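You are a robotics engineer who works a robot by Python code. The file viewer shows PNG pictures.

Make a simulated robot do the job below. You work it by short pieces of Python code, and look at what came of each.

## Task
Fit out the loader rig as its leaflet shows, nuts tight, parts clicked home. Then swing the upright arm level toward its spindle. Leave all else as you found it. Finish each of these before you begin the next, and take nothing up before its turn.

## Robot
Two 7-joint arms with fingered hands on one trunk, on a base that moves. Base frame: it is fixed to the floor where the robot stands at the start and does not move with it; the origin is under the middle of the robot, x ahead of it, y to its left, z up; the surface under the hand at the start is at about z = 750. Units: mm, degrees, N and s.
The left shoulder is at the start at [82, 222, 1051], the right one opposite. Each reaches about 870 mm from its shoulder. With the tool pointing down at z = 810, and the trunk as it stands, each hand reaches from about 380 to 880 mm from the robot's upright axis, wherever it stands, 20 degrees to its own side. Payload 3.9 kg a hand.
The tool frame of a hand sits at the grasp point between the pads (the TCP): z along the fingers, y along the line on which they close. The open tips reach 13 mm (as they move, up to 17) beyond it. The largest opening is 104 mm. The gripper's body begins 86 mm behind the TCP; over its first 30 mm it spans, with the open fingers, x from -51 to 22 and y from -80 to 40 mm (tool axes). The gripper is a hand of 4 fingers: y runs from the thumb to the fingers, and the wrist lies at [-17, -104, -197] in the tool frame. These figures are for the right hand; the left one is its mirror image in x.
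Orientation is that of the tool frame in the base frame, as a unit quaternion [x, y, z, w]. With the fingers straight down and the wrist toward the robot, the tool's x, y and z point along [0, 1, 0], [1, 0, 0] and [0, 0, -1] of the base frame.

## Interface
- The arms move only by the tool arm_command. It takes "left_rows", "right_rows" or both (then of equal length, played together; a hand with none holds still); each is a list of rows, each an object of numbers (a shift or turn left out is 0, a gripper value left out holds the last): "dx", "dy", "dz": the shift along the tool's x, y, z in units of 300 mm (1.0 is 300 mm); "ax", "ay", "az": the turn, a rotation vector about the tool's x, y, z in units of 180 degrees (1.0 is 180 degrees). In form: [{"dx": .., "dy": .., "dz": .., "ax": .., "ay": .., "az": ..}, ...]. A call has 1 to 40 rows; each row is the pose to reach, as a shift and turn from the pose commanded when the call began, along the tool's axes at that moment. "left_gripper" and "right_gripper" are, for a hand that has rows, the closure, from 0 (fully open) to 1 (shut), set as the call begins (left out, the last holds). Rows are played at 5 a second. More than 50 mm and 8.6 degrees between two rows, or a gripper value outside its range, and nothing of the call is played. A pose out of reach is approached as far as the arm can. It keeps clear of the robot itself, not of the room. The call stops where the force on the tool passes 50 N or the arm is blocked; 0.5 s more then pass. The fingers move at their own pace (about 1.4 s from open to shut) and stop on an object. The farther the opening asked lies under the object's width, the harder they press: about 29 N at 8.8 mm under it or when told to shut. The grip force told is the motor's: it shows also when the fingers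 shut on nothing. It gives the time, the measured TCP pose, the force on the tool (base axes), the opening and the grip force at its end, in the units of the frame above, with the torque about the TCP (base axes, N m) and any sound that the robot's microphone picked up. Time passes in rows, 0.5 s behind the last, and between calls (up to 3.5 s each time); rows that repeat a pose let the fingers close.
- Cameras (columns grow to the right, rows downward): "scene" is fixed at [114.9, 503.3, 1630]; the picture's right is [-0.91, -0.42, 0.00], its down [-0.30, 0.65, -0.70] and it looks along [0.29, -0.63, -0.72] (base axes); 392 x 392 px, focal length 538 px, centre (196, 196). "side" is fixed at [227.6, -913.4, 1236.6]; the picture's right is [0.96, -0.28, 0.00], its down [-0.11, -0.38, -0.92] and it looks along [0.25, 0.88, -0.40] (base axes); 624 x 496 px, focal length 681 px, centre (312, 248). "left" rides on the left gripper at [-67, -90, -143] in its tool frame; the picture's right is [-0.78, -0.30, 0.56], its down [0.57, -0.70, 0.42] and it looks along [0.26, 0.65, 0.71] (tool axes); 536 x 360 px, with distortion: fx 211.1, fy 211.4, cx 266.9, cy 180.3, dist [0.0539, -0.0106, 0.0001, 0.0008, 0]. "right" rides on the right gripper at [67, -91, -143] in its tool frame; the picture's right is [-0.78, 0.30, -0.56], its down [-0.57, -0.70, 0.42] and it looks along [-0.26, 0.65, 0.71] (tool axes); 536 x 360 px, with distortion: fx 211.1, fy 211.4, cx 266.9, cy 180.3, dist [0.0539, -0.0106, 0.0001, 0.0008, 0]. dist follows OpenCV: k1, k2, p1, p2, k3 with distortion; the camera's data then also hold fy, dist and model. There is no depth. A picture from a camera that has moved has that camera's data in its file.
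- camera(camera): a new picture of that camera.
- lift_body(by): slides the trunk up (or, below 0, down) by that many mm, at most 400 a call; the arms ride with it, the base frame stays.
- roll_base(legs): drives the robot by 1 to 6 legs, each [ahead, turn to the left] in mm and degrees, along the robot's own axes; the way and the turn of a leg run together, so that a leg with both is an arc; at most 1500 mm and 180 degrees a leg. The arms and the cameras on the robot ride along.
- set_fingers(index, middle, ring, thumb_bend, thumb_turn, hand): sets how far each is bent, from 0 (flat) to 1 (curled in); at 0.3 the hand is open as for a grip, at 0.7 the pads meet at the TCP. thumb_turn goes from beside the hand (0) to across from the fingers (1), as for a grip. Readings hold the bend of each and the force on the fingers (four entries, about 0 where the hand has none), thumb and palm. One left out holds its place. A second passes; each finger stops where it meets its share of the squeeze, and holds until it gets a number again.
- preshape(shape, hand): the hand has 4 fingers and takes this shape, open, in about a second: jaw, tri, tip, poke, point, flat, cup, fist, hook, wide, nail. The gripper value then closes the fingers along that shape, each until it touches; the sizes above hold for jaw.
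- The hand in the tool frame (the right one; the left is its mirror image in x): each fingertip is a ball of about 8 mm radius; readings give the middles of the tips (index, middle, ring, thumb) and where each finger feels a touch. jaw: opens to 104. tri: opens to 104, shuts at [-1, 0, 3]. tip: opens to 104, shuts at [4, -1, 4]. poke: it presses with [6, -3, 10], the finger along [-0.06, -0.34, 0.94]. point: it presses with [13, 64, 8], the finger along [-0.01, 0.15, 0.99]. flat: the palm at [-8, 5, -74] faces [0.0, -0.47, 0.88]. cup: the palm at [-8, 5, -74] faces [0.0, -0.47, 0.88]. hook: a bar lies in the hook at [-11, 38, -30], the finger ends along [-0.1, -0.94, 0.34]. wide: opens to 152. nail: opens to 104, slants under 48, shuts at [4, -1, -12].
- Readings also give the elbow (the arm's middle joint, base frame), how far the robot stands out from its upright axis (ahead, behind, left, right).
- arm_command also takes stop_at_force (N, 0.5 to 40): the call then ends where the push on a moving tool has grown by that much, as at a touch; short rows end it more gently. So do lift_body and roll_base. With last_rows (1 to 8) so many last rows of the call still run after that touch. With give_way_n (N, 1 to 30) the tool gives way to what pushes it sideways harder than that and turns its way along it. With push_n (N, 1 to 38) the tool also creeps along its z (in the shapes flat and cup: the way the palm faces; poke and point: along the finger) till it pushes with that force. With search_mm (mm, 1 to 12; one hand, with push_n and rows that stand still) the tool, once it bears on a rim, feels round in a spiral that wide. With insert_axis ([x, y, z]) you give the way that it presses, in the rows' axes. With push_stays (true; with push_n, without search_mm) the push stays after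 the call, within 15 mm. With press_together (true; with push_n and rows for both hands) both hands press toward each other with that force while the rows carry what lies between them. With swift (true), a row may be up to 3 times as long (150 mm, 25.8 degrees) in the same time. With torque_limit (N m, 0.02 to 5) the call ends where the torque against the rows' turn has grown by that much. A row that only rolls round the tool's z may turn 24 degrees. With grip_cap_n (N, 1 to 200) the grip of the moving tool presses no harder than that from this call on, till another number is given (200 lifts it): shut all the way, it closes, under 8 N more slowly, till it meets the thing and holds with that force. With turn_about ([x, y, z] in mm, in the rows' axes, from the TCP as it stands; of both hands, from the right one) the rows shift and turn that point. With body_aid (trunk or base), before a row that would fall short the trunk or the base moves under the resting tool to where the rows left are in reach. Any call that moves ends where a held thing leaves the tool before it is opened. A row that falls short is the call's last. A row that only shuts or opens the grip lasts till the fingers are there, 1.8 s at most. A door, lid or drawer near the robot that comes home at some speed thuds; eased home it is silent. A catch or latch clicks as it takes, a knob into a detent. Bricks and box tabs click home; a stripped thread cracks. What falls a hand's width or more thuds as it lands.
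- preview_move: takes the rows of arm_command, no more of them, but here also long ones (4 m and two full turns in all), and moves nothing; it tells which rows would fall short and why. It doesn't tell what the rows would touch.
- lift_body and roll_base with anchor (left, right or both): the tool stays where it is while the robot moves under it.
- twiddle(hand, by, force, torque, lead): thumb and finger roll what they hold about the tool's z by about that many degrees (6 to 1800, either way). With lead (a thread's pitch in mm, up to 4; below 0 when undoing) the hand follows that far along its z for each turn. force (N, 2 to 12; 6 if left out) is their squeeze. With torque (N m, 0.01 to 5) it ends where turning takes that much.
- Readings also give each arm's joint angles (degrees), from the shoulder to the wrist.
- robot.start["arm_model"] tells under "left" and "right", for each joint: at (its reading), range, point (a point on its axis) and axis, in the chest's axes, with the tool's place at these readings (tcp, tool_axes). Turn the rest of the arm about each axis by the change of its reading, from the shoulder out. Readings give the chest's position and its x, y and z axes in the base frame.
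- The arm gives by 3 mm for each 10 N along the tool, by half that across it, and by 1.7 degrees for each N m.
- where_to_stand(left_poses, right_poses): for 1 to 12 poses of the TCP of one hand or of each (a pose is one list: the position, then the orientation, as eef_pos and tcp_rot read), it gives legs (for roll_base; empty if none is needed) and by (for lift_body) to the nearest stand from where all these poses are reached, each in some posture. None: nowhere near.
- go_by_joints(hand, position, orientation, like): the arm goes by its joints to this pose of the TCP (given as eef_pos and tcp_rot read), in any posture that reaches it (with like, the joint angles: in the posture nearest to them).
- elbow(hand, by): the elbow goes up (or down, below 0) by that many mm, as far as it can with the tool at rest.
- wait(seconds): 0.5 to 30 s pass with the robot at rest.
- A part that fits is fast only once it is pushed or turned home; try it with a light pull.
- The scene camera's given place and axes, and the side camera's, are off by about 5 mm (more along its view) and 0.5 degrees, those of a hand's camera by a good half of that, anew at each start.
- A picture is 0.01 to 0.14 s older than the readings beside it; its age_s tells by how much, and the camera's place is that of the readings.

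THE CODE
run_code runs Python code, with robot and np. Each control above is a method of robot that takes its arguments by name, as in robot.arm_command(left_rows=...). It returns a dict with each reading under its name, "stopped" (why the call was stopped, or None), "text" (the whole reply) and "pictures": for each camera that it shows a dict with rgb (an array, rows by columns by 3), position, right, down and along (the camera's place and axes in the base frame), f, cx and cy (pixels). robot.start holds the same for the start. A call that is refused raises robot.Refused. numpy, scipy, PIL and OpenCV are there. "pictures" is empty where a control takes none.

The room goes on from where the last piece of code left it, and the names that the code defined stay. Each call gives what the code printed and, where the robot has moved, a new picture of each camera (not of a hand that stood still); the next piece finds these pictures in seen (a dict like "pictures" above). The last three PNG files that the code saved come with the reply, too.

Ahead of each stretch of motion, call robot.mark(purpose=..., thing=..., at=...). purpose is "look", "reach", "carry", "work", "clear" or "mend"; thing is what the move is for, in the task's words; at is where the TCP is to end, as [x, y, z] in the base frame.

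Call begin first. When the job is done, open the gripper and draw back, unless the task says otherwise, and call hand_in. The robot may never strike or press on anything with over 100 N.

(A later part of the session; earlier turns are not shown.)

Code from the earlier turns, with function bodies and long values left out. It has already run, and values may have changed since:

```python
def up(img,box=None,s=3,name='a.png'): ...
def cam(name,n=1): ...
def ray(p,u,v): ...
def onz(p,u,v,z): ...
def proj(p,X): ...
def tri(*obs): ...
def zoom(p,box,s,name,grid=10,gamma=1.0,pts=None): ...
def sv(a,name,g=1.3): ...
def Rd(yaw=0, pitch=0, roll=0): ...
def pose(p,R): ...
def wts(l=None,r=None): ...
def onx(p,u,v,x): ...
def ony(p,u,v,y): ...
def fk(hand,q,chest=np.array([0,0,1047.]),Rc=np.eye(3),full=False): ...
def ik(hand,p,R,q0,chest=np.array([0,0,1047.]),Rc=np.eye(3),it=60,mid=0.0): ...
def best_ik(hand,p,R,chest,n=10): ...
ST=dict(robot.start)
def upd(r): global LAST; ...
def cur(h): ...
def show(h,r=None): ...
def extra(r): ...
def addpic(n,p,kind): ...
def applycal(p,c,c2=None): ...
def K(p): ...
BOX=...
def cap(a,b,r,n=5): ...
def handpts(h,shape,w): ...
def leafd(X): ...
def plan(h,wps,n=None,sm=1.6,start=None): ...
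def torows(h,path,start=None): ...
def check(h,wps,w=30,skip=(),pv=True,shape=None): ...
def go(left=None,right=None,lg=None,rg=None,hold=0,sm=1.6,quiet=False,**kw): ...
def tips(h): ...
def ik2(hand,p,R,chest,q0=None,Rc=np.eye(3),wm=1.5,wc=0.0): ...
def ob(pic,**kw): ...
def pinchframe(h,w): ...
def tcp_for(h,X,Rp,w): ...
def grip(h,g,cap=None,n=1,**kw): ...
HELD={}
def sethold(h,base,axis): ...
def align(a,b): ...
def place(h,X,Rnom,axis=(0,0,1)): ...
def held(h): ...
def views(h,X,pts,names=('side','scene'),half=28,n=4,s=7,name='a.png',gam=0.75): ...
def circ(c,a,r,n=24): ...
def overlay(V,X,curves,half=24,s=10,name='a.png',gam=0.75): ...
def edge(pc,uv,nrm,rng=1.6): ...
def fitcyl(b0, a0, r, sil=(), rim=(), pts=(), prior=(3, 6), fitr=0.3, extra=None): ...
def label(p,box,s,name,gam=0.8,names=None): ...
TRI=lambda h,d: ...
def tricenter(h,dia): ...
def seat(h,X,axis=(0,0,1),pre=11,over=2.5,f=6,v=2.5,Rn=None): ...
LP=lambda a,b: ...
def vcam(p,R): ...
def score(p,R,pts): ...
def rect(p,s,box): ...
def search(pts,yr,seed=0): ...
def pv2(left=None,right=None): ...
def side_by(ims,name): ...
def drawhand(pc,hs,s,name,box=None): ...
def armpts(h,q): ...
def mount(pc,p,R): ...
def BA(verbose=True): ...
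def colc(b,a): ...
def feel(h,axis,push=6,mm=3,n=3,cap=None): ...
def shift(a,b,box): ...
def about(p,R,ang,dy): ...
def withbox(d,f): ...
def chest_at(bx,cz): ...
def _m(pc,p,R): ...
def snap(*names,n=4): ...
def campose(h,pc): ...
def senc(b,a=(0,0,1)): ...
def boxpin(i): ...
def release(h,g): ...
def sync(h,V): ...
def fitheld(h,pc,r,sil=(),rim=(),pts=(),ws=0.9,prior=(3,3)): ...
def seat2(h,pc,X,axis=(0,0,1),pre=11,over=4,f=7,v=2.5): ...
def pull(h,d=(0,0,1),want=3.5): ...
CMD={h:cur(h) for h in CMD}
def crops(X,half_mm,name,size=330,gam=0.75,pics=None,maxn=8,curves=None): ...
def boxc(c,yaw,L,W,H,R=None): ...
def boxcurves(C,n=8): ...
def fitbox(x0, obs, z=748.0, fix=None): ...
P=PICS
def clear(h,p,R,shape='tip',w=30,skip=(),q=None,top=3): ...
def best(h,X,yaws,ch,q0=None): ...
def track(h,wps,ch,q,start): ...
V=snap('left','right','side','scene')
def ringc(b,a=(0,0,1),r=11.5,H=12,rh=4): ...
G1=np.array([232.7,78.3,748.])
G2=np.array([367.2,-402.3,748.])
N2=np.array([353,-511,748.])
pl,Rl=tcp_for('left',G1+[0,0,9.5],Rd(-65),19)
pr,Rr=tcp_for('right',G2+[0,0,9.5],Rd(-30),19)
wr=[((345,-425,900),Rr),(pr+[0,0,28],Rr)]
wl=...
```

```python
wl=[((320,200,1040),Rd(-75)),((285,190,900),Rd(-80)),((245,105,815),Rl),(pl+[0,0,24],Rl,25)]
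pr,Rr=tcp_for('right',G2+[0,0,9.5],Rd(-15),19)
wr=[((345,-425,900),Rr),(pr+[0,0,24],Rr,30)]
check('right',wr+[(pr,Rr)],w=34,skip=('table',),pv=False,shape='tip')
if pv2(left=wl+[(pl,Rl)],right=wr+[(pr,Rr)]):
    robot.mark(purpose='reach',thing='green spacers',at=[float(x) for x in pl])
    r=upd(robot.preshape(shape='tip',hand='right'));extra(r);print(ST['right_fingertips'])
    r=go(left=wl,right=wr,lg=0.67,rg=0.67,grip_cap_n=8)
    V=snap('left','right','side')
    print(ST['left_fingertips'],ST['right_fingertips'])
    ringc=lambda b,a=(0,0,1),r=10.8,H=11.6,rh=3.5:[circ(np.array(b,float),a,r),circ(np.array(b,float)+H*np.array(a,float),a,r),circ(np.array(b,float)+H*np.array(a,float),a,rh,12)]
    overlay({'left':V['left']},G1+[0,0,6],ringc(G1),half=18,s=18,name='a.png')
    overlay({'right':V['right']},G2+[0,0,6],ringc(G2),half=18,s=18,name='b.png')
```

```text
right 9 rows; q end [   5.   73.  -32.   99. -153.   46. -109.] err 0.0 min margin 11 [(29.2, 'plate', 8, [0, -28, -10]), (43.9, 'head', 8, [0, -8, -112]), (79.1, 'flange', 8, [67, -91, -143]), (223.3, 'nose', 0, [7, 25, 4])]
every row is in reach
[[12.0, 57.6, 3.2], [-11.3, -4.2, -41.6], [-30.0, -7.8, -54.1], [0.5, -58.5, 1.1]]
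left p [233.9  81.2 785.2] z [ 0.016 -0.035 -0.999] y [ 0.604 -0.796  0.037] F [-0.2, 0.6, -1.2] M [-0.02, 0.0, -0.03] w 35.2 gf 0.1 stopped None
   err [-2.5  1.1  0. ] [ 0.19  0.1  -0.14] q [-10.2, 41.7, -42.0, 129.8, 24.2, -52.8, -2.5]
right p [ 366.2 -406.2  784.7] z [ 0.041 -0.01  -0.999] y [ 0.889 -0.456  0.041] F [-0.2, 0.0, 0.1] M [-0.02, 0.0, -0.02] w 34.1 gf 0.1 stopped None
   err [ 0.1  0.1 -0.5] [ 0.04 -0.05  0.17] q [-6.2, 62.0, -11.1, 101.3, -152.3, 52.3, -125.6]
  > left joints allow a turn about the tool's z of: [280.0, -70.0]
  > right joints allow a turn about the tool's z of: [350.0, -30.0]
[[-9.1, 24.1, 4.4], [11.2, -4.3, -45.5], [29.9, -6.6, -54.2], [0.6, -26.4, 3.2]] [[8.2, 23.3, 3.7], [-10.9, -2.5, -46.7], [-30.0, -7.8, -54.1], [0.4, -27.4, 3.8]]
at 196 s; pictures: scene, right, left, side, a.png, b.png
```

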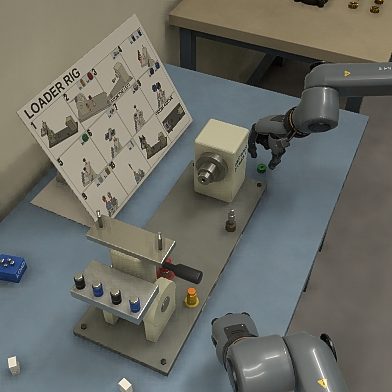

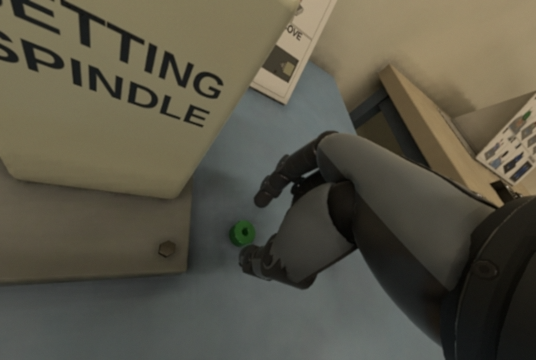

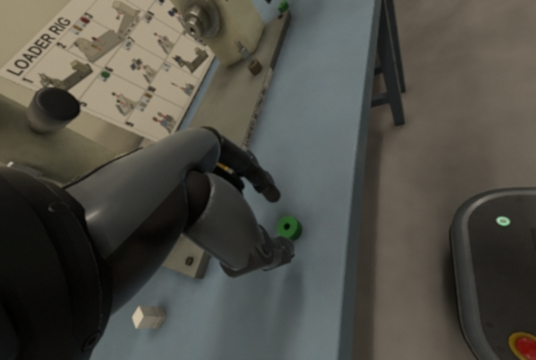

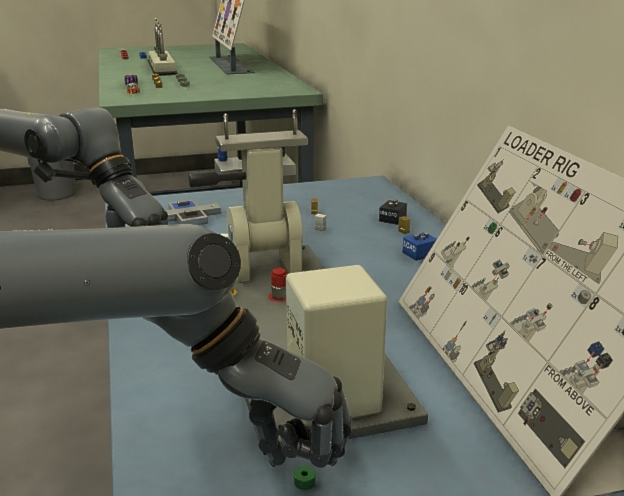

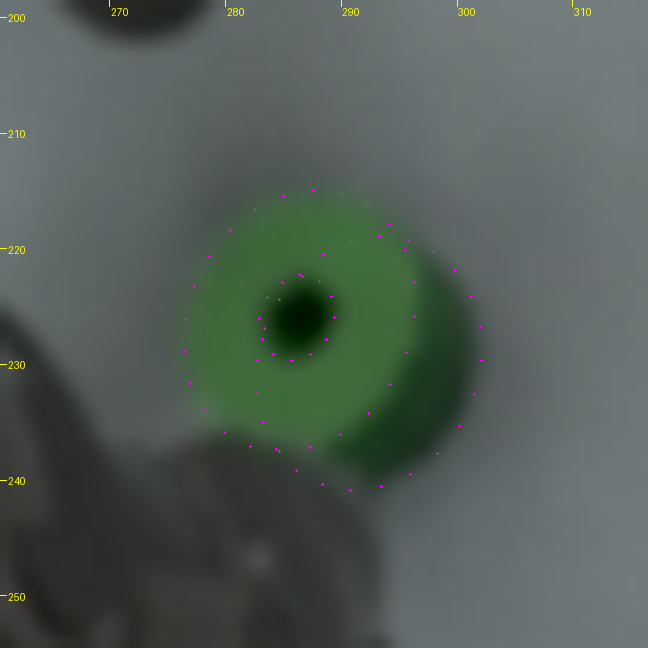

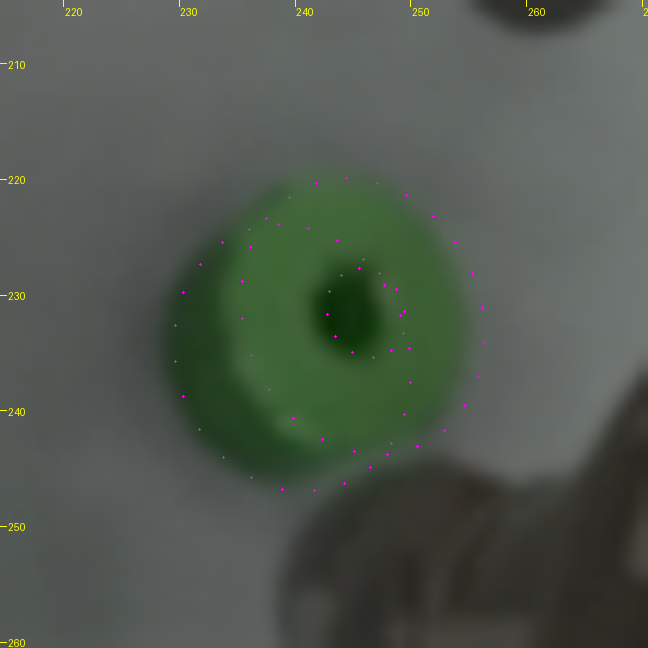

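```python
g1=onz(K(V['left']),286.4,226.0,759.6)-[0,0,11.6];g2=onz(K(V['right']),244.5,231.4,759.6)-[0,0,11.6];print(g1,g2)
print(campose('left',V['left'])[0],campose('right',V['right'])[0],CMD['left'][0],CMD['right'][0])
sync('left',V);sync('right',V)
pl,Rl=tcp_for('left',g1+[0,0,8.8],Rd(-65),19)
pr,Rr=tcp_for('right',g2+[0,0,8.8],Rd(-15),19)
r=go(left=[(pl+[0,0,9],Rl,12),(pl,Rl,6)],right=[(pr+[0,0,9],Rr,12),(pr,Rr,6)],sm=1.0,hold=1)
print(tips('left').round(1)[[0,3]],tips('right').round(1)[[0,3]])
for h in('left','right'):print({k:v for k,v in ST.items() if k.startswith(h) and ('touch' in k or 'finger f' in k)})
V=snap('left','right')
overlay({'left':V['left']},g1+[0,0,6],ringc(g1),half=18,s=18,name='a.png')
overlay({'right':V['right']},g2+[0,0,6],ringc(g2),half=18,s=18,name='b.png')
```

```text
[232.40523661  78.29201427 748.        ] [ 367.21674379 -400.5905861   748.        ]
[234.65264069  80.37588404 785.51516119] [ 366.60731178 -406.3201665   784.38402681] [235.42647281  80.53164995 785.171004  ] [ 366.13472673 -406.2584339   784.971004  ]
left p [235.4  79.9 764. ] z [ 0.02  -0.04  -0.999] y [ 0.608 -0.793  0.044] F [0.5, 0.3, 4.6] M [0.1, 0.11, 0.02] w 34.6 gf 0.1 stopped None
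   err [-0.7 -0.2  3.5] [-0.11 -0.12  0.11] q [-10.2, 40.3, -43.0, 125.7, 23.4, -49.5, -3.6]
right p [ 366.9 -403.1  763.9] z [ 0.042 -0.007 -0.999] y [ 0.89  -0.455  0.041] F [-0.1, -0.4, 6.0] M [0.09, 0.13, 0.05] w 34.1 gf 0.0 stopped None
   err [0.8 1.5 3.4] [ 0.2  -0.08  0.27] q [-5.1, 59.9, -13.4, 98.4, -154.5, 50.2, -125.3]
  > left joints allow a turn about the tool's z of: [280.0, -60.0]
  > right joints allow a turn about the tool's z of: [340.0, -30.0]
[[242.9  55.1 760.7]
 [219.9 101.1 759.6]] [[ 391.5 -406.4  761.3]
 [ 343.6 -391.   760.5]]
{'left_finger forces': [0.0, 0.0, 0.0, 0.1, 5.4, 0.1], 'left_touch': [None, None, None, [-4.0, -29.6, 13.4]]}
{'right_finger forces': [0.0, 0.0, 0.0, 0.1, 5.1, 0.0], 'right_touch': [None, None, None, [4.1, -29.7, 13.0]]}
at 198 s; pictures: scene, right, left, side, a.png, b.png
```

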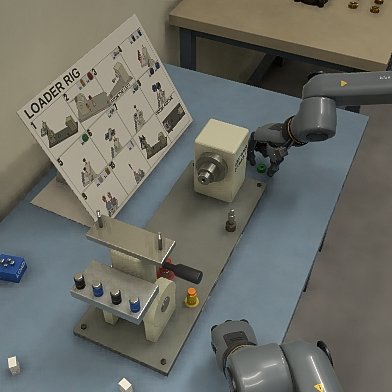

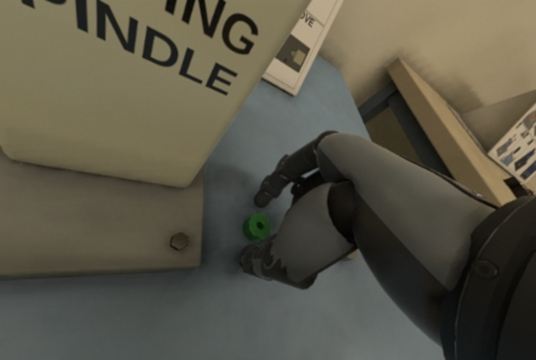

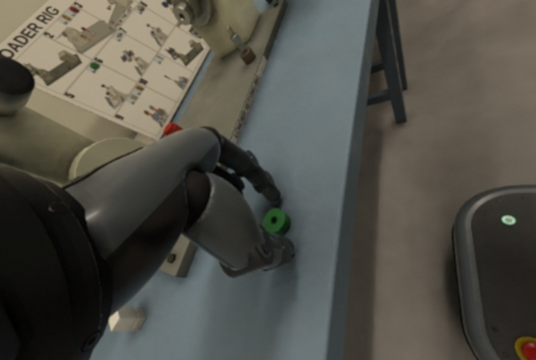

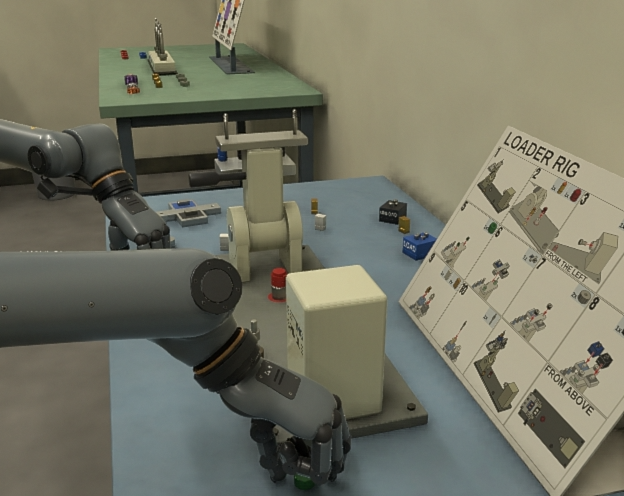

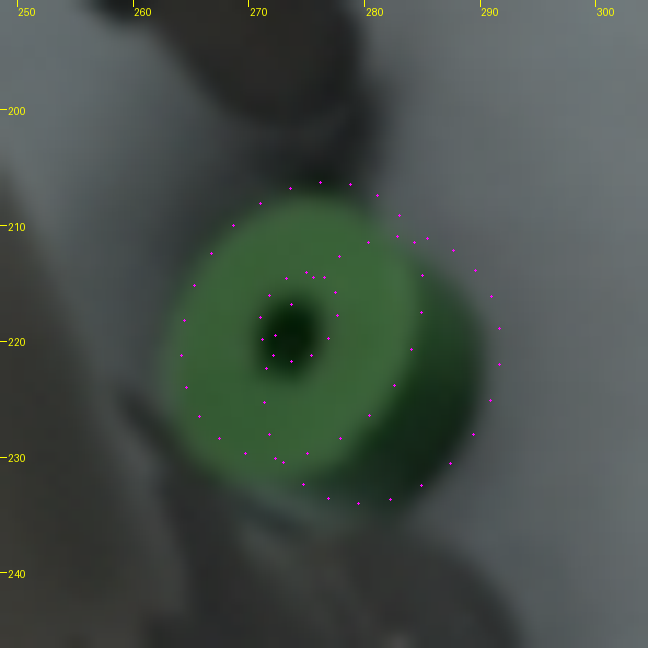

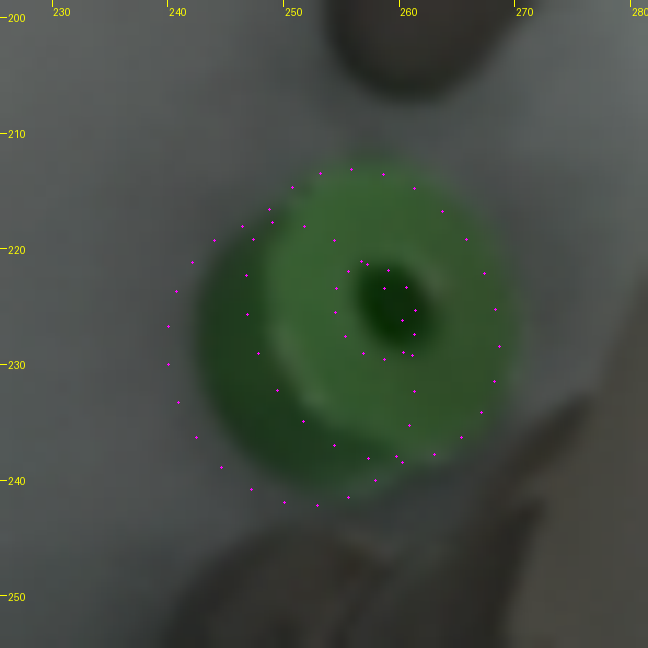

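```python
robot.mark(purpose='mend',thing='green spacers',at=[235,80,775])
for h,p_ in(('left',pl),('right',pr)): CMD[h]=(p_.copy(),CMD[h][1])
r=go(left=[(pl+[0,0,12],Rl,12)],right=[(pr+[0,0,12],Rr,12)],sm=0.5,quiet=True)
for h in('left','right'):
    r=upd(robot.preshape(shape='nail',hand=h));print(h,ST[h+'_fingertips'],ST[h+'_opening'] if h+'_opening' in ST else '')
r=go(left=[(pl+[0,0,12],Rl)],right=[(pr+[0,0,12],Rr)],lg=0.68,rg=0.68,sm=0.5)
for h in('left','right'):print(h,ST[h+'_fingertips'],tips(h).round(1)[[0,3]])
V=snap('left','right','side')
side_by([zoom(V['left'],(200,150,330,290),5,None,10,0.7),zoom(V['side'],(230,380,370,496),6,None,10,0.7)],'a.png')
```

```text
> left joints allow a turn about the tool's z of: [280.0, -70.0]
  > right joints allow a turn about the tool's z of: [350.0, -30.0]
left [[-12.0, 55.9, 3.5], [11.2, -4.3, -45.5], [29.9, -6.6, -54.2], [0.3, -58.6, 0.8]] 
right [[11.7, 53.5, 3.7], [-10.9, -2.5, -46.7], [-30.0, -7.8, -54.1], [-0.1, -59.3, 2.0]] 
left p [235.6  80.1 772.9] z [ 0.019 -0.042 -0.999] y [ 0.608 -0.793  0.045] F [0.4, -0.1, 0.6] M [0.01, 0.0, 0.0] w 68.1 gf 0.1 stopped None
   err [-0.5  0.   0.4] [-0.25 -0.05  0.11] q [-10.4, 40.9, -42.6, 127.1, 23.7, -50.3, -3.2]
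right p [ 366.2 -406.1  772.9] z [ 0.043 -0.016 -0.999] y [ 0.885 -0.463  0.045] F [0.0, 0.3, -0.4] M [0.03, -0.01, 0.03] w 71.3 gf 0.1 stopped None
   err [ 0.1 -1.5  0.4] [-0.3  -0.13 -0.25] q [-5.9, 59.8, -12.0, 99.9, -155.1, 51.7, -125.2]
  > left joints allow a turn about the tool's z of: [280.0, -70.0]
  > right joints allow a turn about the tool's z of: [350.0, -30.0]
left [[-10.3, 43.7, 3.4], [11.2, -4.3, -45.5], [29.9, -6.6, -54.2], [-0.2, -39.9, -1.1]] [[254.   39.  771.6]
 [211.2 111.7 772.2]]
right [[10.3, 43.3, 4.5], [-10.9, -2.5, -46.7], [-30.0, -7.8, -54.1], [-0.4, -43.6, 2.0]] [[ 409.5 -417.1  770.4]
 [ 327.5 -386.3  768.9]]
at 202 s; pictures: scene, right, left, side, a.png
```

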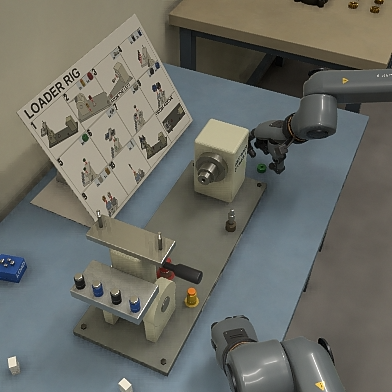

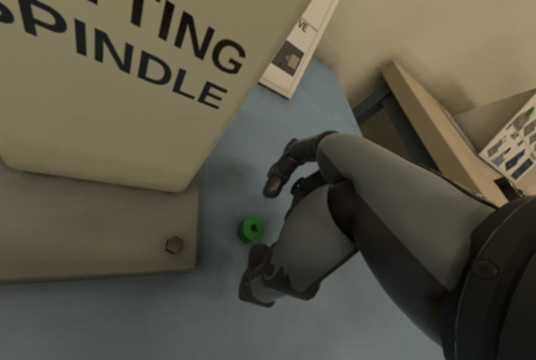

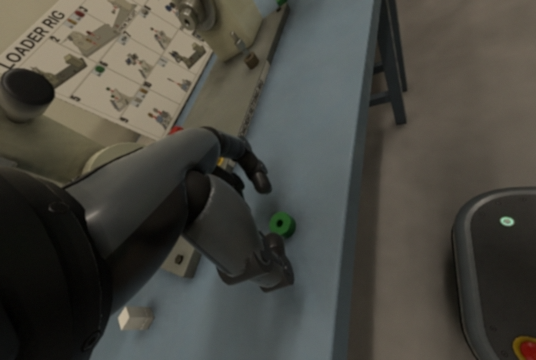

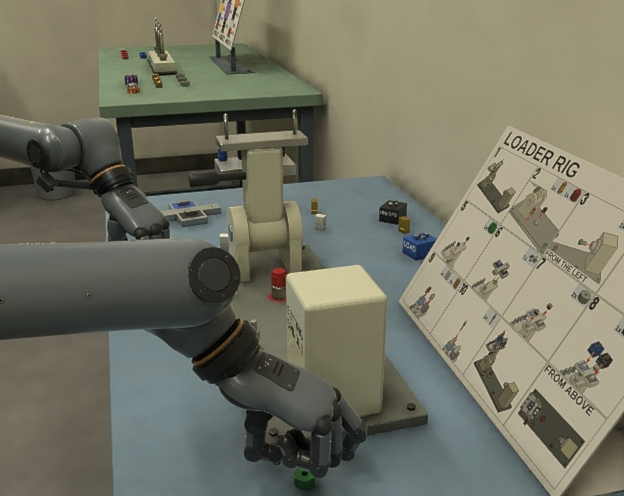

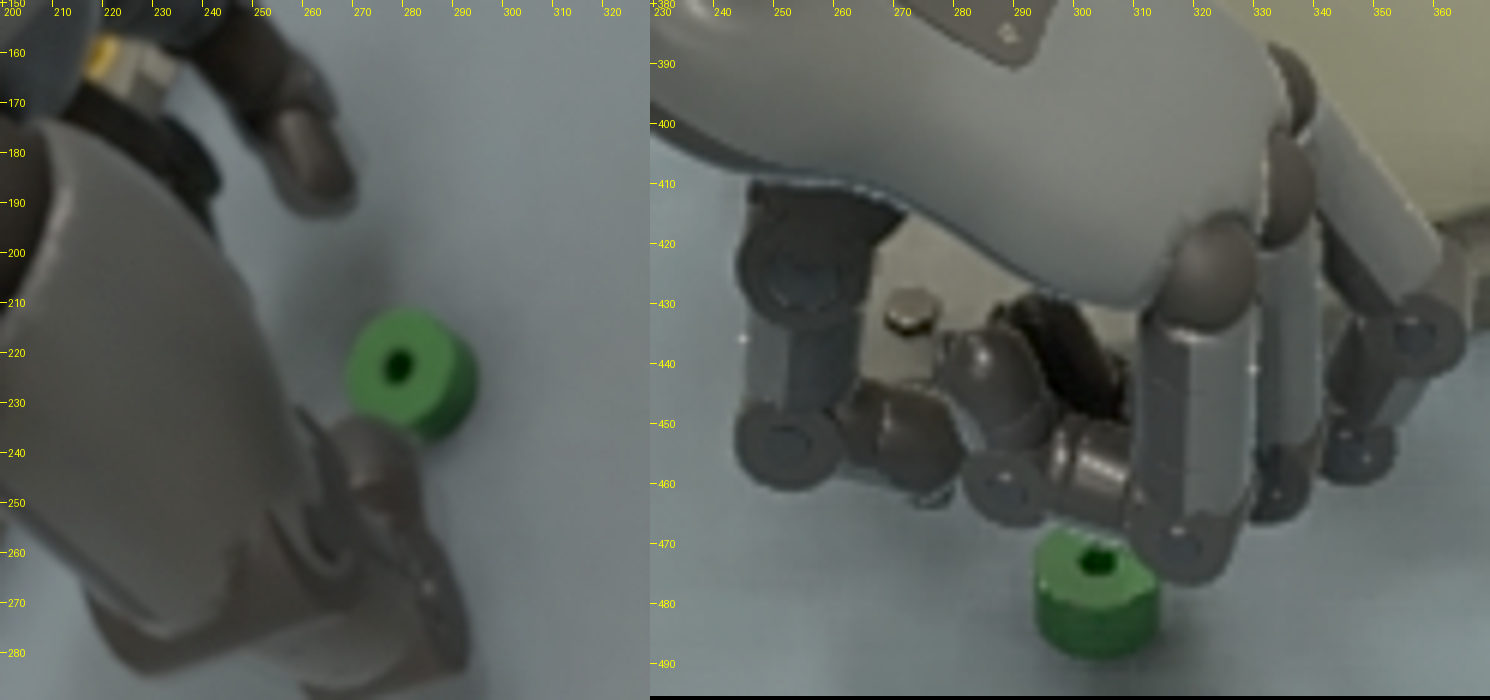

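```python
r=robot.camera(camera='left');print(r['text'][:1500]);print([k for k in r])
```

```text
taken
['stopped', 'text', 'taken', 'pictures']
at 202 s; pictures: none, as the robot has not moved
```

```python
V=snap('left','right');sync('left',V);sync('right',V)
g1=onz(K(V['left']),279.0,222.8,759.6)-[0,0,11.6];print(g1,proj(K(V['right']),g2+[0,0,11.6]))
def nailtcp(h,X,R,z): 
    c=R.apply([-4.2 if h=='left' else 4.2,-1,0]);return np.array([X[0]-c[0],X[1]-c[1],z])
Rl=Rd(-52.5);Rr=Rd(-27.5)
robot.mark(purpose='reach',thing='green spacers',at=[235,80,758])
r=go(left=[(nailtcp('left',g1,Rl,767),Rl,8)],right=[(nailtcp('right',g2,Rr,767),Rr,8)],sm=0.5)
for h in('left','right'):print(h,ST[h+'_fingertips'],tips(h).round(1)[[0,3]],tips(h)[[0,3]].mean(0).round(1),ST[h+'_touch'])
V=snap('left','right','side')
overlay({'left':V['left'],'right':V['right']} and {'left':V['left']},g1+[0,0,6],ringc(g1),half=24,s=14,name='a.png')
overlay({'right':V['right'],'side':V['side']},g2+[0,0,6],ringc(g2),half=30,s=12,name='b.png')
```

```text
[232.41032387  79.44010598 748.        ] [253.25103507 227.11856632]
left p [236.   81.  767.8] z [ 0.  0. -1.] y [ 0.608 -0.794  0.   ] F [0.2, 0.4, -0.4] M [0.0, 0.0, 0.0] w 33.0 gf 0.0 stopped None
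   err [-0.4 -0.2  0.8] [ 0.    0.   -0.05] q [-8.9, 39.8, -43.6, 126.0, 22.4, -53.2, -2.2]
right p [ 366.9 -405.1  766.5] z [-0.005  0.001 -1.   ] y [ 0.889 -0.458 -0.005] F [1.1, -0.2, -0.6] M [0.0, 0.04, 0.02] w 33.6 gf 0.0 stopped None
   err [ 0.7 -0.3 -0.5] [0.08 0.31 0.27] q [-3.7, 59.9, -13.4, 97.3, -151.3, 52.6, -128.1]
  > left joints allow a turn about the tool's z of: [280.0, -70.0]
  > right joints allow a turn about the tool's z of: [350.0, -30.0]
left [[-9.3, 24.1, -11.9], [11.5, -4.3, -43.8], [29.9, -6.6, -54.2], [-0.6, -25.2, -12.5]] [[243.3  56.2 779.7]
 [220.2 100.6 780.3]] [231.7  78.4 780. ] [None, None, None, [-4.0, -29.6, 13.4]]
right [[8.9, 24.8, -11.4], [-10.9, -2.5, -46.7], [-30.0, -7.8, -54.1], [0.6, -25.0, -13.8]] [[ 393.1 -408.5  777.8]
 [ 345.  -393.1  780.4]] [ 369.1 -400.8  779.1] [None, None, None, [4.1, -29.7, 13.0]]
at 203 s; pictures: scene, right, left, side, a.png, b.png
```

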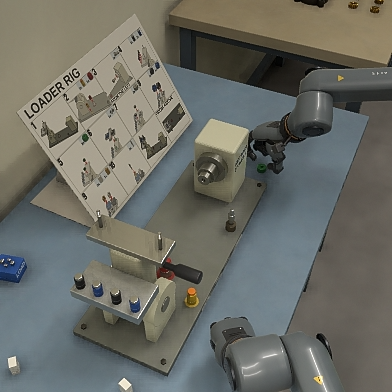

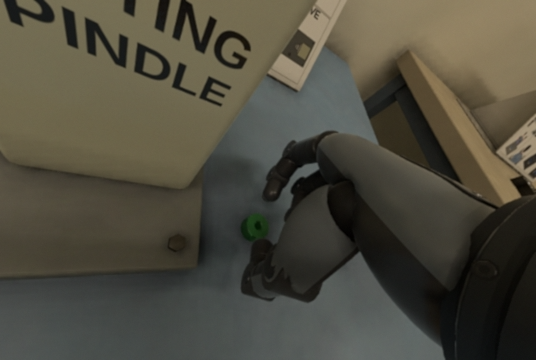

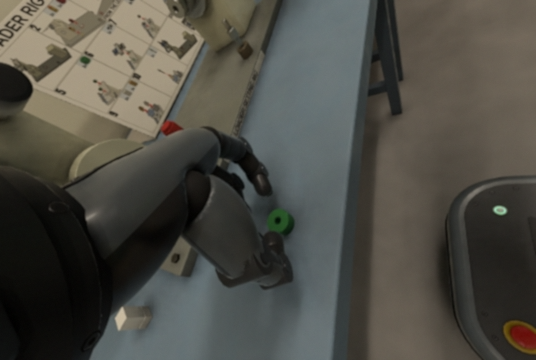

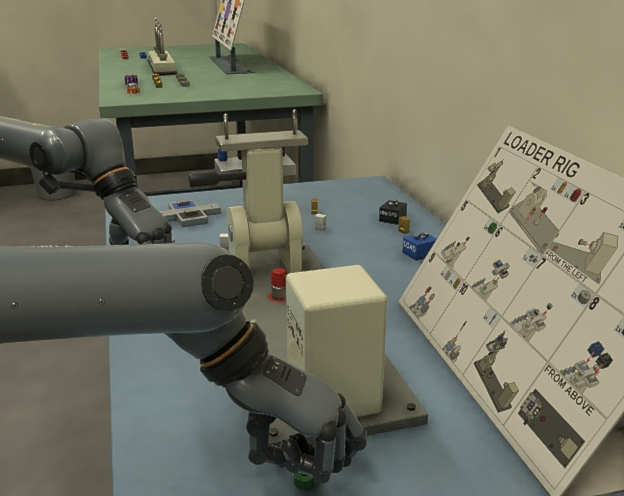

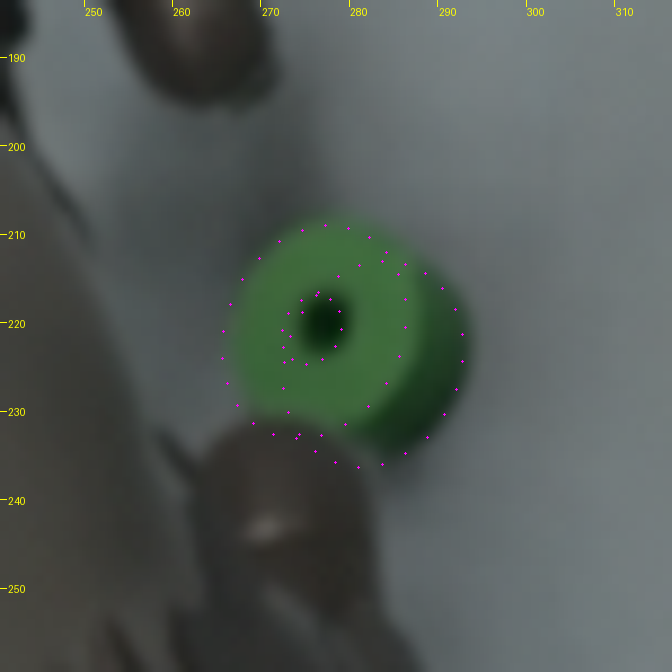

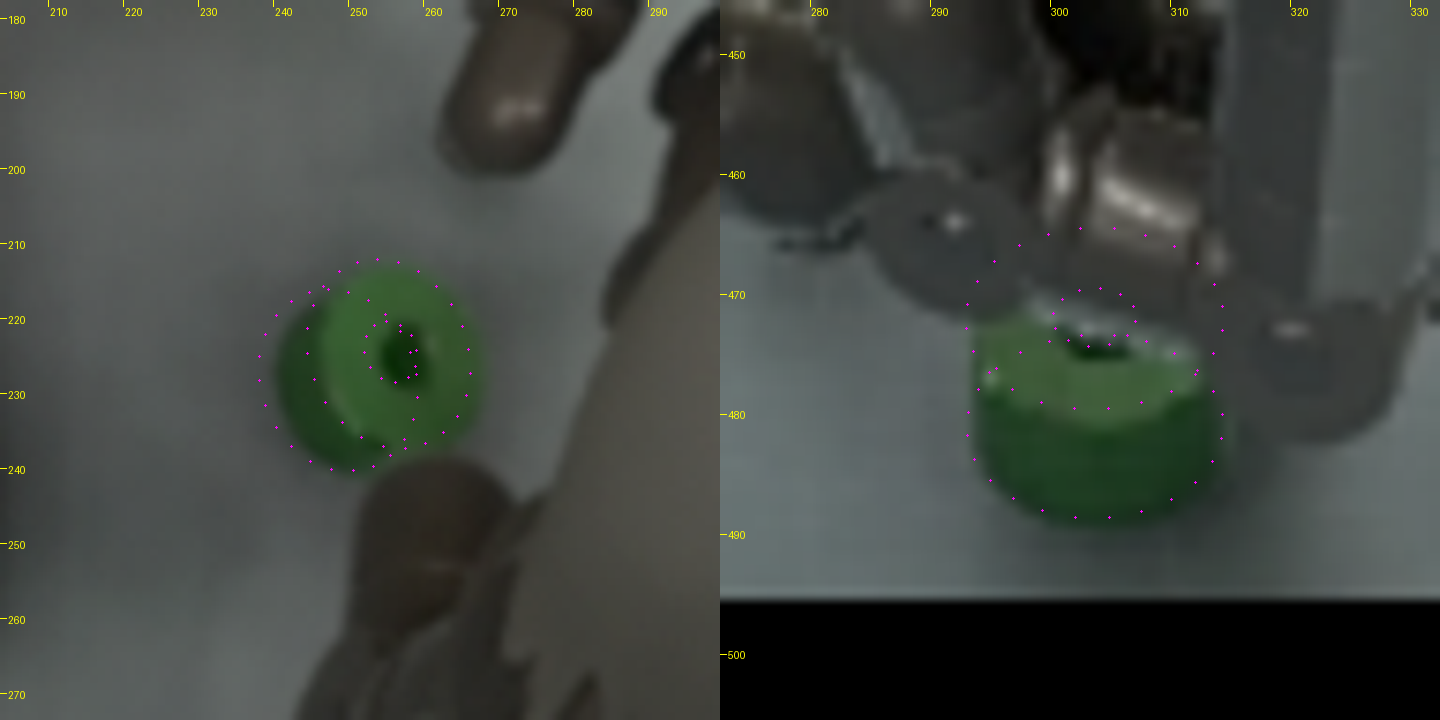

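```python
g1=onz(K(V['left']),277.2,219.8,759.6)-[0,0,11.6];g2=onz(K(V['right']),257.5,225.2,759.6)-[0,0,11.6];print(g1,g2)
g1=0.6*g1+0.4*np.r_[G1[:2],748];g2=0.6*g2+0.4*np.array([367.2,-401.5,748])
sync('left',V);sync('right',V)
def nailtcp(h,X,R,z): 
    c=R.apply([-4.4 if h=='left' else 4.4,-0.5,0]);return np.array([X[0]-c[0],X[1]-c[1],z])
r=go(left=[(nailtcp('left',g1,Rl,760),Rl,8),(nailtcp('left',g1,Rl,751),Rl,6)],right=[(nailtcp('right',g2,Rr,760),Rr,8),(nailtcp('right',g2,Rr,751),Rr,6)],sm=0.8)
if max(abs(ST['left_force'][2]),abs(ST['right_force'][2]))<6:
    r=upd(robot.arm_command(left_rows=[dict(dx=0.0)]*4,right_rows=[dict(dx=0.0)]*4,push_n=3));extra(r)
for h in('left','right'):CMD[h]=cur(h);show(h);print(h,ST[h+'_fingertips'],tips(h).round(1)[[0,3]],tips(h)[[0,3]].mean(0).round(1),ST[h+'_touch'],ST[h+'_finger forces'])
V=snap('left','right','side')
overlay({'left':V['left']},g1+[0,0,6],ringc(g1),half=24,s=14,name='a.png')
overlay({'right':V['right'],'side':V['side']},g2+[0,0,6],ringc(g2),half=30,s=12,name='b.png')
```

```text
[231.10372828  78.45218495 748.        ] [ 366.63508193 -402.40366811  748.        ]
left p [236.5  81.5 751.3] z [ 0.  0. -1.] y [ 0.608 -0.794  0.   ] F [0.6, -0.1, -0.4] M [0.01, 0.0, 0.0] w 33.0 gf 0.0 stopped None
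   err [1.  0.8 0.3] [ 0.    0.   -0.05] q [-8.9, 39.0, -44.4, 123.1, 22.0, -51.0, -3.0]
right p [ 365.6 -404.5  750.7] z [ 0.001  0.005 -1.   ] y [ 0.883 -0.469 -0.001] F [-0.6, -0.1, 0.5] M [0.0, -0.01, -0.03] w 33.6 gf 0.0 stopped None
   err [ 0.3  1.7 -0.3] [ 0.31 -0.08 -0.49] q [-3.9, 58.4, -14.4, 95.6, -153.3, 50.7, -127.0]
  > left joints allow a turn about the tool's z of: [270.0, -70.0]
  > right joints allow a turn about the tool's z of: [340.0, -30.0]
  > left joints allow a turn about the tool's z of: [270.0, -70.0]
  > right joints allow a turn about the tool's z of: [340.0, -30.0]
left p [236.5  79.3 745.6] z [ 0.  0. -1.] y [ 0.608 -0.794  0.   ] F [-0.6, 0.2, 0.1] M [-0.02, 0.03, 0.0] w 33.0 gf 0.0 stopped None
left [[-9.3, 24.1, -11.9], [11.5, -4.3, -43.8], [29.9, -6.6, -54.2], [-0.6, -25.2, -12.5]] [[243.8  54.5 757.5]
 [220.7  98.9 758.1]] [232.2  76.7 757.8] [None, None, None, [-4.0, -29.6, 13.4]] [0.0, 0.0, 0.0, 0.0, 0.0, 0.0]
right p [ 364.9 -404.8  745.9] z [ 0.004  0.005 -1.   ] y [ 0.883 -0.469  0.001] F [-0.4, -0.5, -0.9] M [-0.03, 0.05, -0.03] w 33.6 gf 0.0 stopped None
right [[8.9, 24.8, -11.4], [-10.9, -2.5, -46.7], [-30.0, -7.8, -54.1], [0.6, -25.0, -13.8]] [[ 390.9 -408.6  757.4]
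 [ 343.  -392.6  759.7]] [ 367.  -400.6  758.5] [None, None, None, [4.1, -29.7, 13.0]] [0.1, 0.0, 0.1, 0.0, 0.1, 0.0]
at 206 s; pictures: scene, right, left, side, a.png, b.png
```

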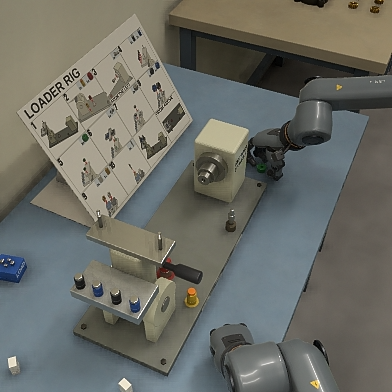

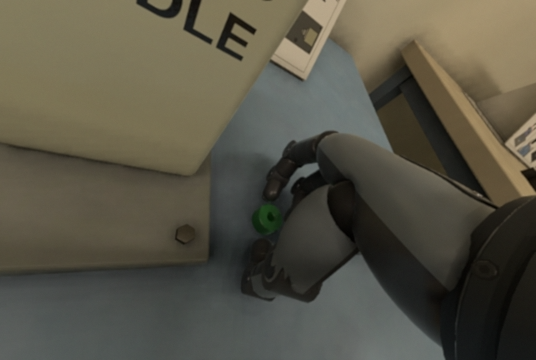

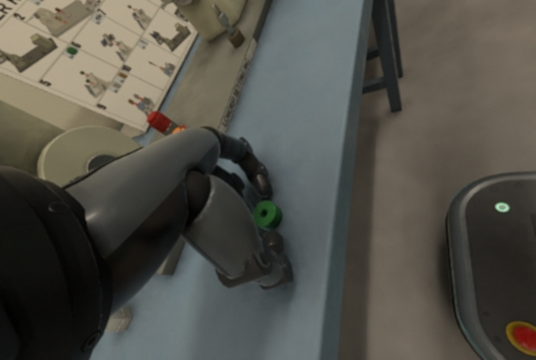

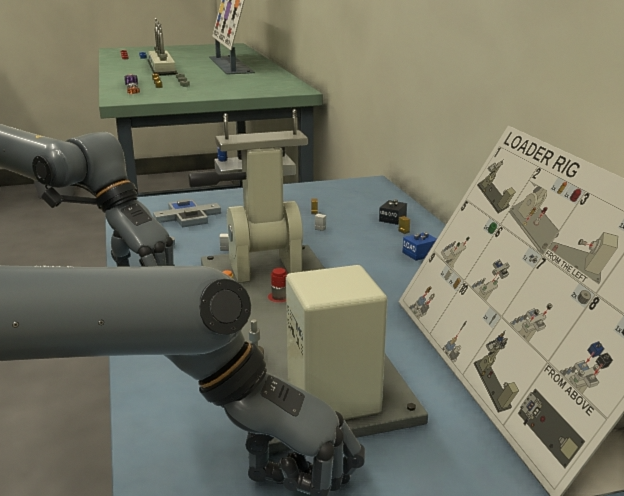

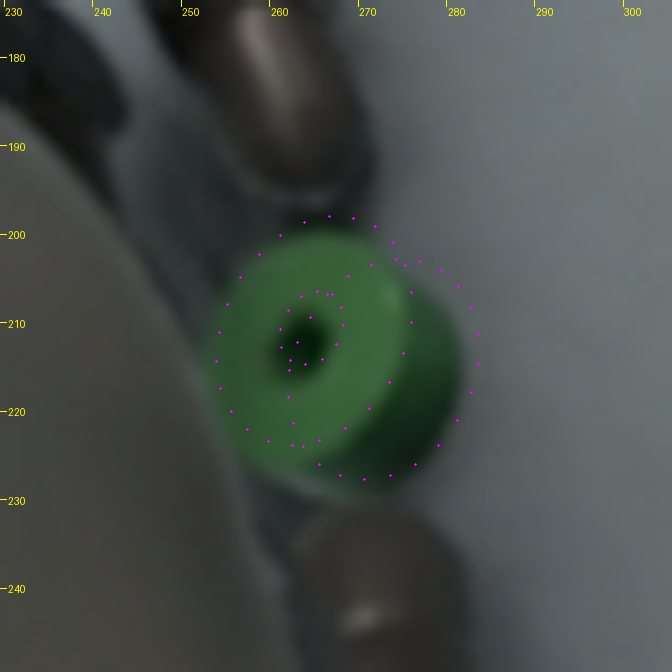

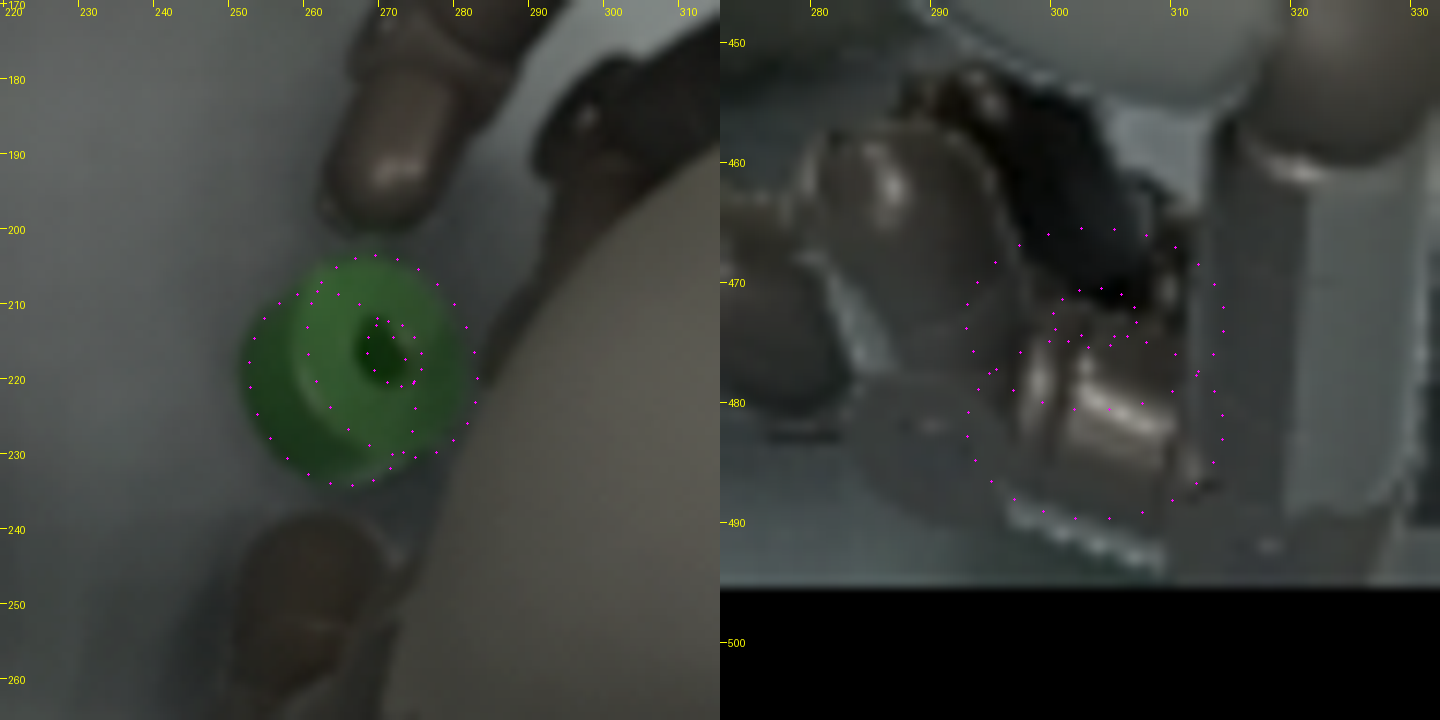

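```python
def upd(r):
    global LAST
    LAST=r
    for h in('left','right'):
        if h+'_fingertips' in r and h+'_touch' not in r: ST[h+'_touch']=None
    for k,v in r.items():
        if k not in('pictures','text'): ST[k]=v
    return r
r=upd(robot.arm_command(left_rows=[dict(dx=0.0)]*5,right_rows=[dict(dx=0.0)]*5,left_gripper=1.0,right_gripper=1.0,grip_cap_n=6,push_n=3));extra(r)
for h in('left','right'):CMD[h]=cur(h);show(h);print(h,ST[h+'_fingertips'],tips(h).round(1)[[0,3]],tips(h)[[0,3]].mean(0).round(1),ST[h+'_touch'],ST[h+'_finger forces'])
V=snap('left','right')
overlay({'left':V['left']},g1+[0,0,6],ringc(g1),half=24,s=14,name='a.png')
overlay({'right':V['right']},g2+[0,0,6],ringc(g2),half=24,s=14,name='b.png')
```

```text
> left joints allow a turn about the tool's z of: [270.0, -70.0]
  > right joints allow a turn about the tool's z of: [340.0, -30.0]
left p [236.9  80.5 746.9] z [ 0.002  0.001 -1.   ] y [ 0.608 -0.794  0.001] F [-0.7, -0.3, 2.6] M [0.0, 0.02, 0.01] w 17.5 gf 6.0 stopped None
left [[-8.5, 15.0, -12.1], [10.9, -2.1, -57.4], [29.7, -4.9, -64.1], [0.3, -17.7, -14.3]] [[239.3  63.4 759. ]
 [226.3  94.7 761.2]] [232.8  79.1 760.1] [[-5.8, 8.5, -8.7], None, None, [-1.9, -12.3, -13.0]] [7.1, 0.1, 0.0, 0.1, 6.8, 0.1]
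right p [ 363.5 -404.6  745.2] z [ 0.004  0.005 -1.   ] y [ 0.883 -0.469  0.001] F [-0.2, -0.3, 2.2] M [0.04, -0.03, -0.02] w 17.8 gf 5.8 stopped None
right [[7.5, 13.7, -12.4], [-10.9, -2.5, -58.5], [-29.5, -5.3, -65.1], [0.4, -19.4, -14.0]] [[ 379.1 -404.5  757.7]
 [ 346.5 -395.2  759.2]] [ 362.8 -399.8  758.4] [[4.8, 9.3, -7.9], None, None, [1.3, -12.5, -12.8]] [6.7, 0.0, 0.0, 0.0, 6.3, 0.0]
at 208 s; pictures: scene, right, left, side, a.png, b.png
```

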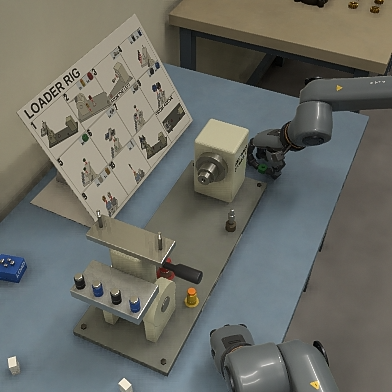

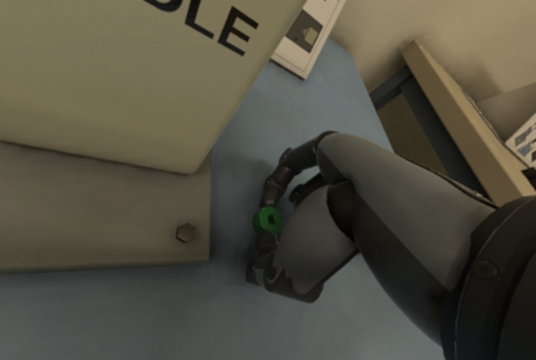

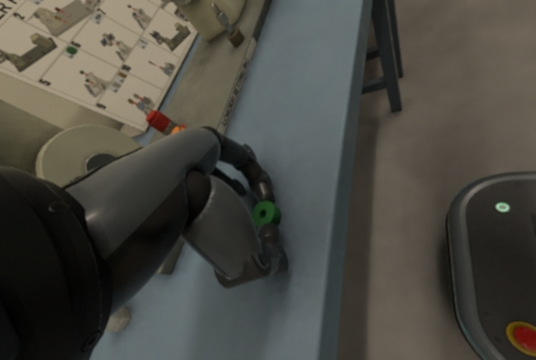

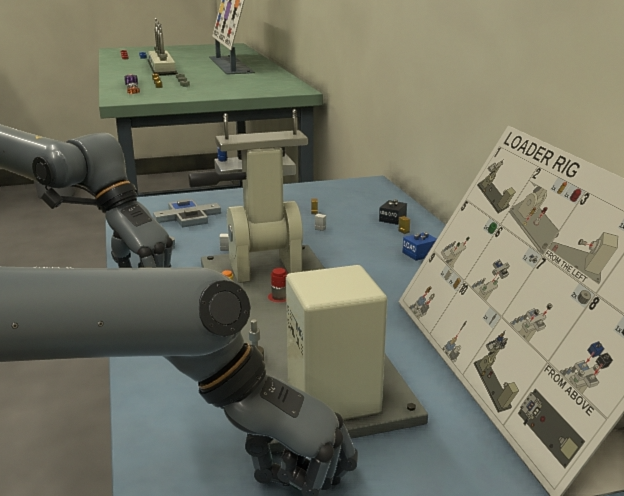

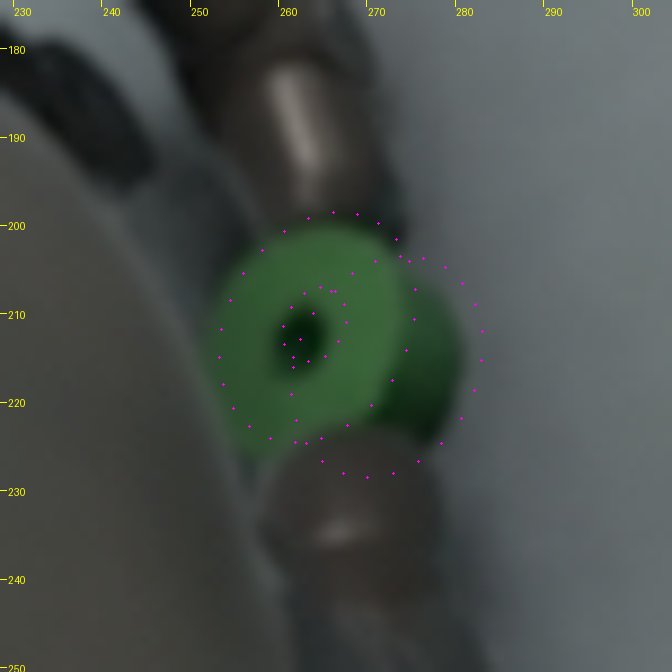

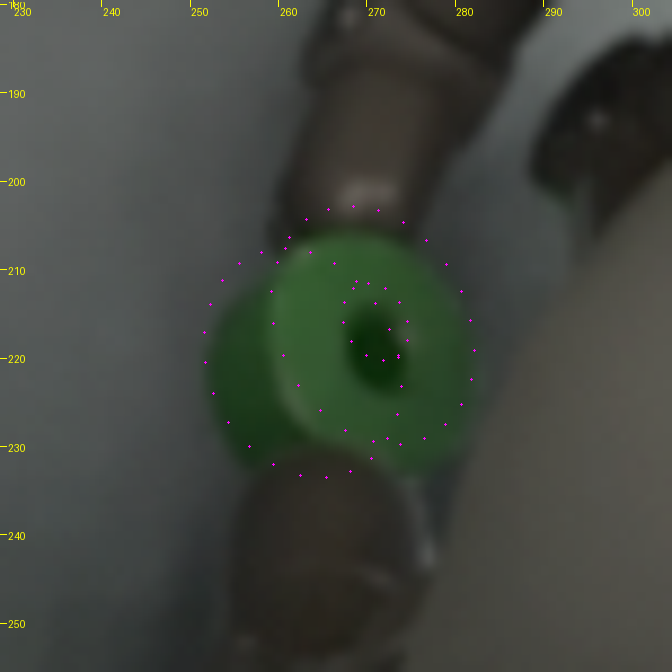

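```python
V0=V
gl=onz(K(V['left']),262.5,213.2,759.6)-[0,0,11.6];gr=onz(K(V['right']),271.2,219.3,759.6)-[0,0,11.6]
for h,g in(('left',gl),('right',gr)):
    p,R=campose(h,V[h]);HELD[h]=dict(b=R.inv().apply(g-p),a=R.inv().apply([0,0,1.]));print(h,HELD[h])
robot.mark(purpose='carry',thing='green spacers',at=[482,66,984])
r=go(left=[(CMD['left'][0]+[0,0,16],CMD['left'][1],8)],right=[(CMD['right'][0]+[0,0,16],CMD['right'][1],8)],sm=0.5)
for h in('left','right'):print(h,ST[h+'_fingertips'],ST[h+'_touch'],ST[h+'_finger forces'])
V=snap('left','right','side')
def hb(h,pc):
    p,R=campose(h,pc);return p+R.apply(HELD[h]['b']),R.apply(HELD[h]['a'])
b,a=hb('left',V['left']);overlay({'left':V['left']},b+[0,0,6],ringc(b,a),half=20,s=16,name='a.png')
b,a=hb('right',V['right']);overlay({'right':V['right'],'side':V['side']},b+[0,0,6],ringc(b,a),half=20,s=16,name='b.png')
```

```text
left {'b': array([-3.51023764, -2.22051892, -3.05067113]), 'a': array([-0.00103495,  0.00239581, -0.99999659])}
right {'b': array([ 3.02705683, -2.3189541 , -2.72467648]), 'a': array([ 0.00767063,  0.00064579, -0.99997037])}
left p [236.2  80.8 760.1] z [ 0.  0. -1.] y [ 0.608 -0.794  0.   ] F [-0.4, -0.9, -0.2] M [-0.01, -0.01, 0.01] w 16.8 gf 5.9 stopped None
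   err [-0.7  0.3 -2.8] [-0.04  0.11 -0.  ] q [-8.8, 39.6, -44.1, 124.6, 22.2, -52.1, -2.5]
right p [ 363.  -404.   759.7] z [ 0.001  0.005 -1.   ] y [ 0.883 -0.469 -0.001] F [0.4, 0.5, -1.0] M [0.01, 0.0, 0.02] w 17.2 gf 5.9 stopped None
   err [-0.5  0.6 -1.5] [0.04 0.16 0.  ] q [-4.1, 59.7, -14.0, 97.0, -152.4, 51.6, -126.5]
  > left joints allow a turn about the tool's z of: [270.0, -70.0]
  > right joints allow a turn about the tool's z of: [350.0, -30.0]
left [[-8.5, 15.0, -12.1], [10.9, -2.1, -57.4], [29.7, -4.9, -64.1], [0.4, -18.0, -12.9]] [[-5.9, 9.2, -10.7], None, None, [-1.6, -11.7, -12.8]] [5.4, 0.0, 0.1, 0.0, 5.5, 0.1]
right [[7.5, 13.7, -12.4], [-10.9, -2.5, -58.5], [-29.5, -5.3, -65.1], [0.7, -19.3, -13.0]] [[5.6, 9.1, -10.9], None, None, [2.0, -11.8, -12.0]] [5.4, 0.1, 0.0, 0.0, 5.3, 0.1]
at 209 s; pictures: scene, right, left, side, a.png, b.png
```

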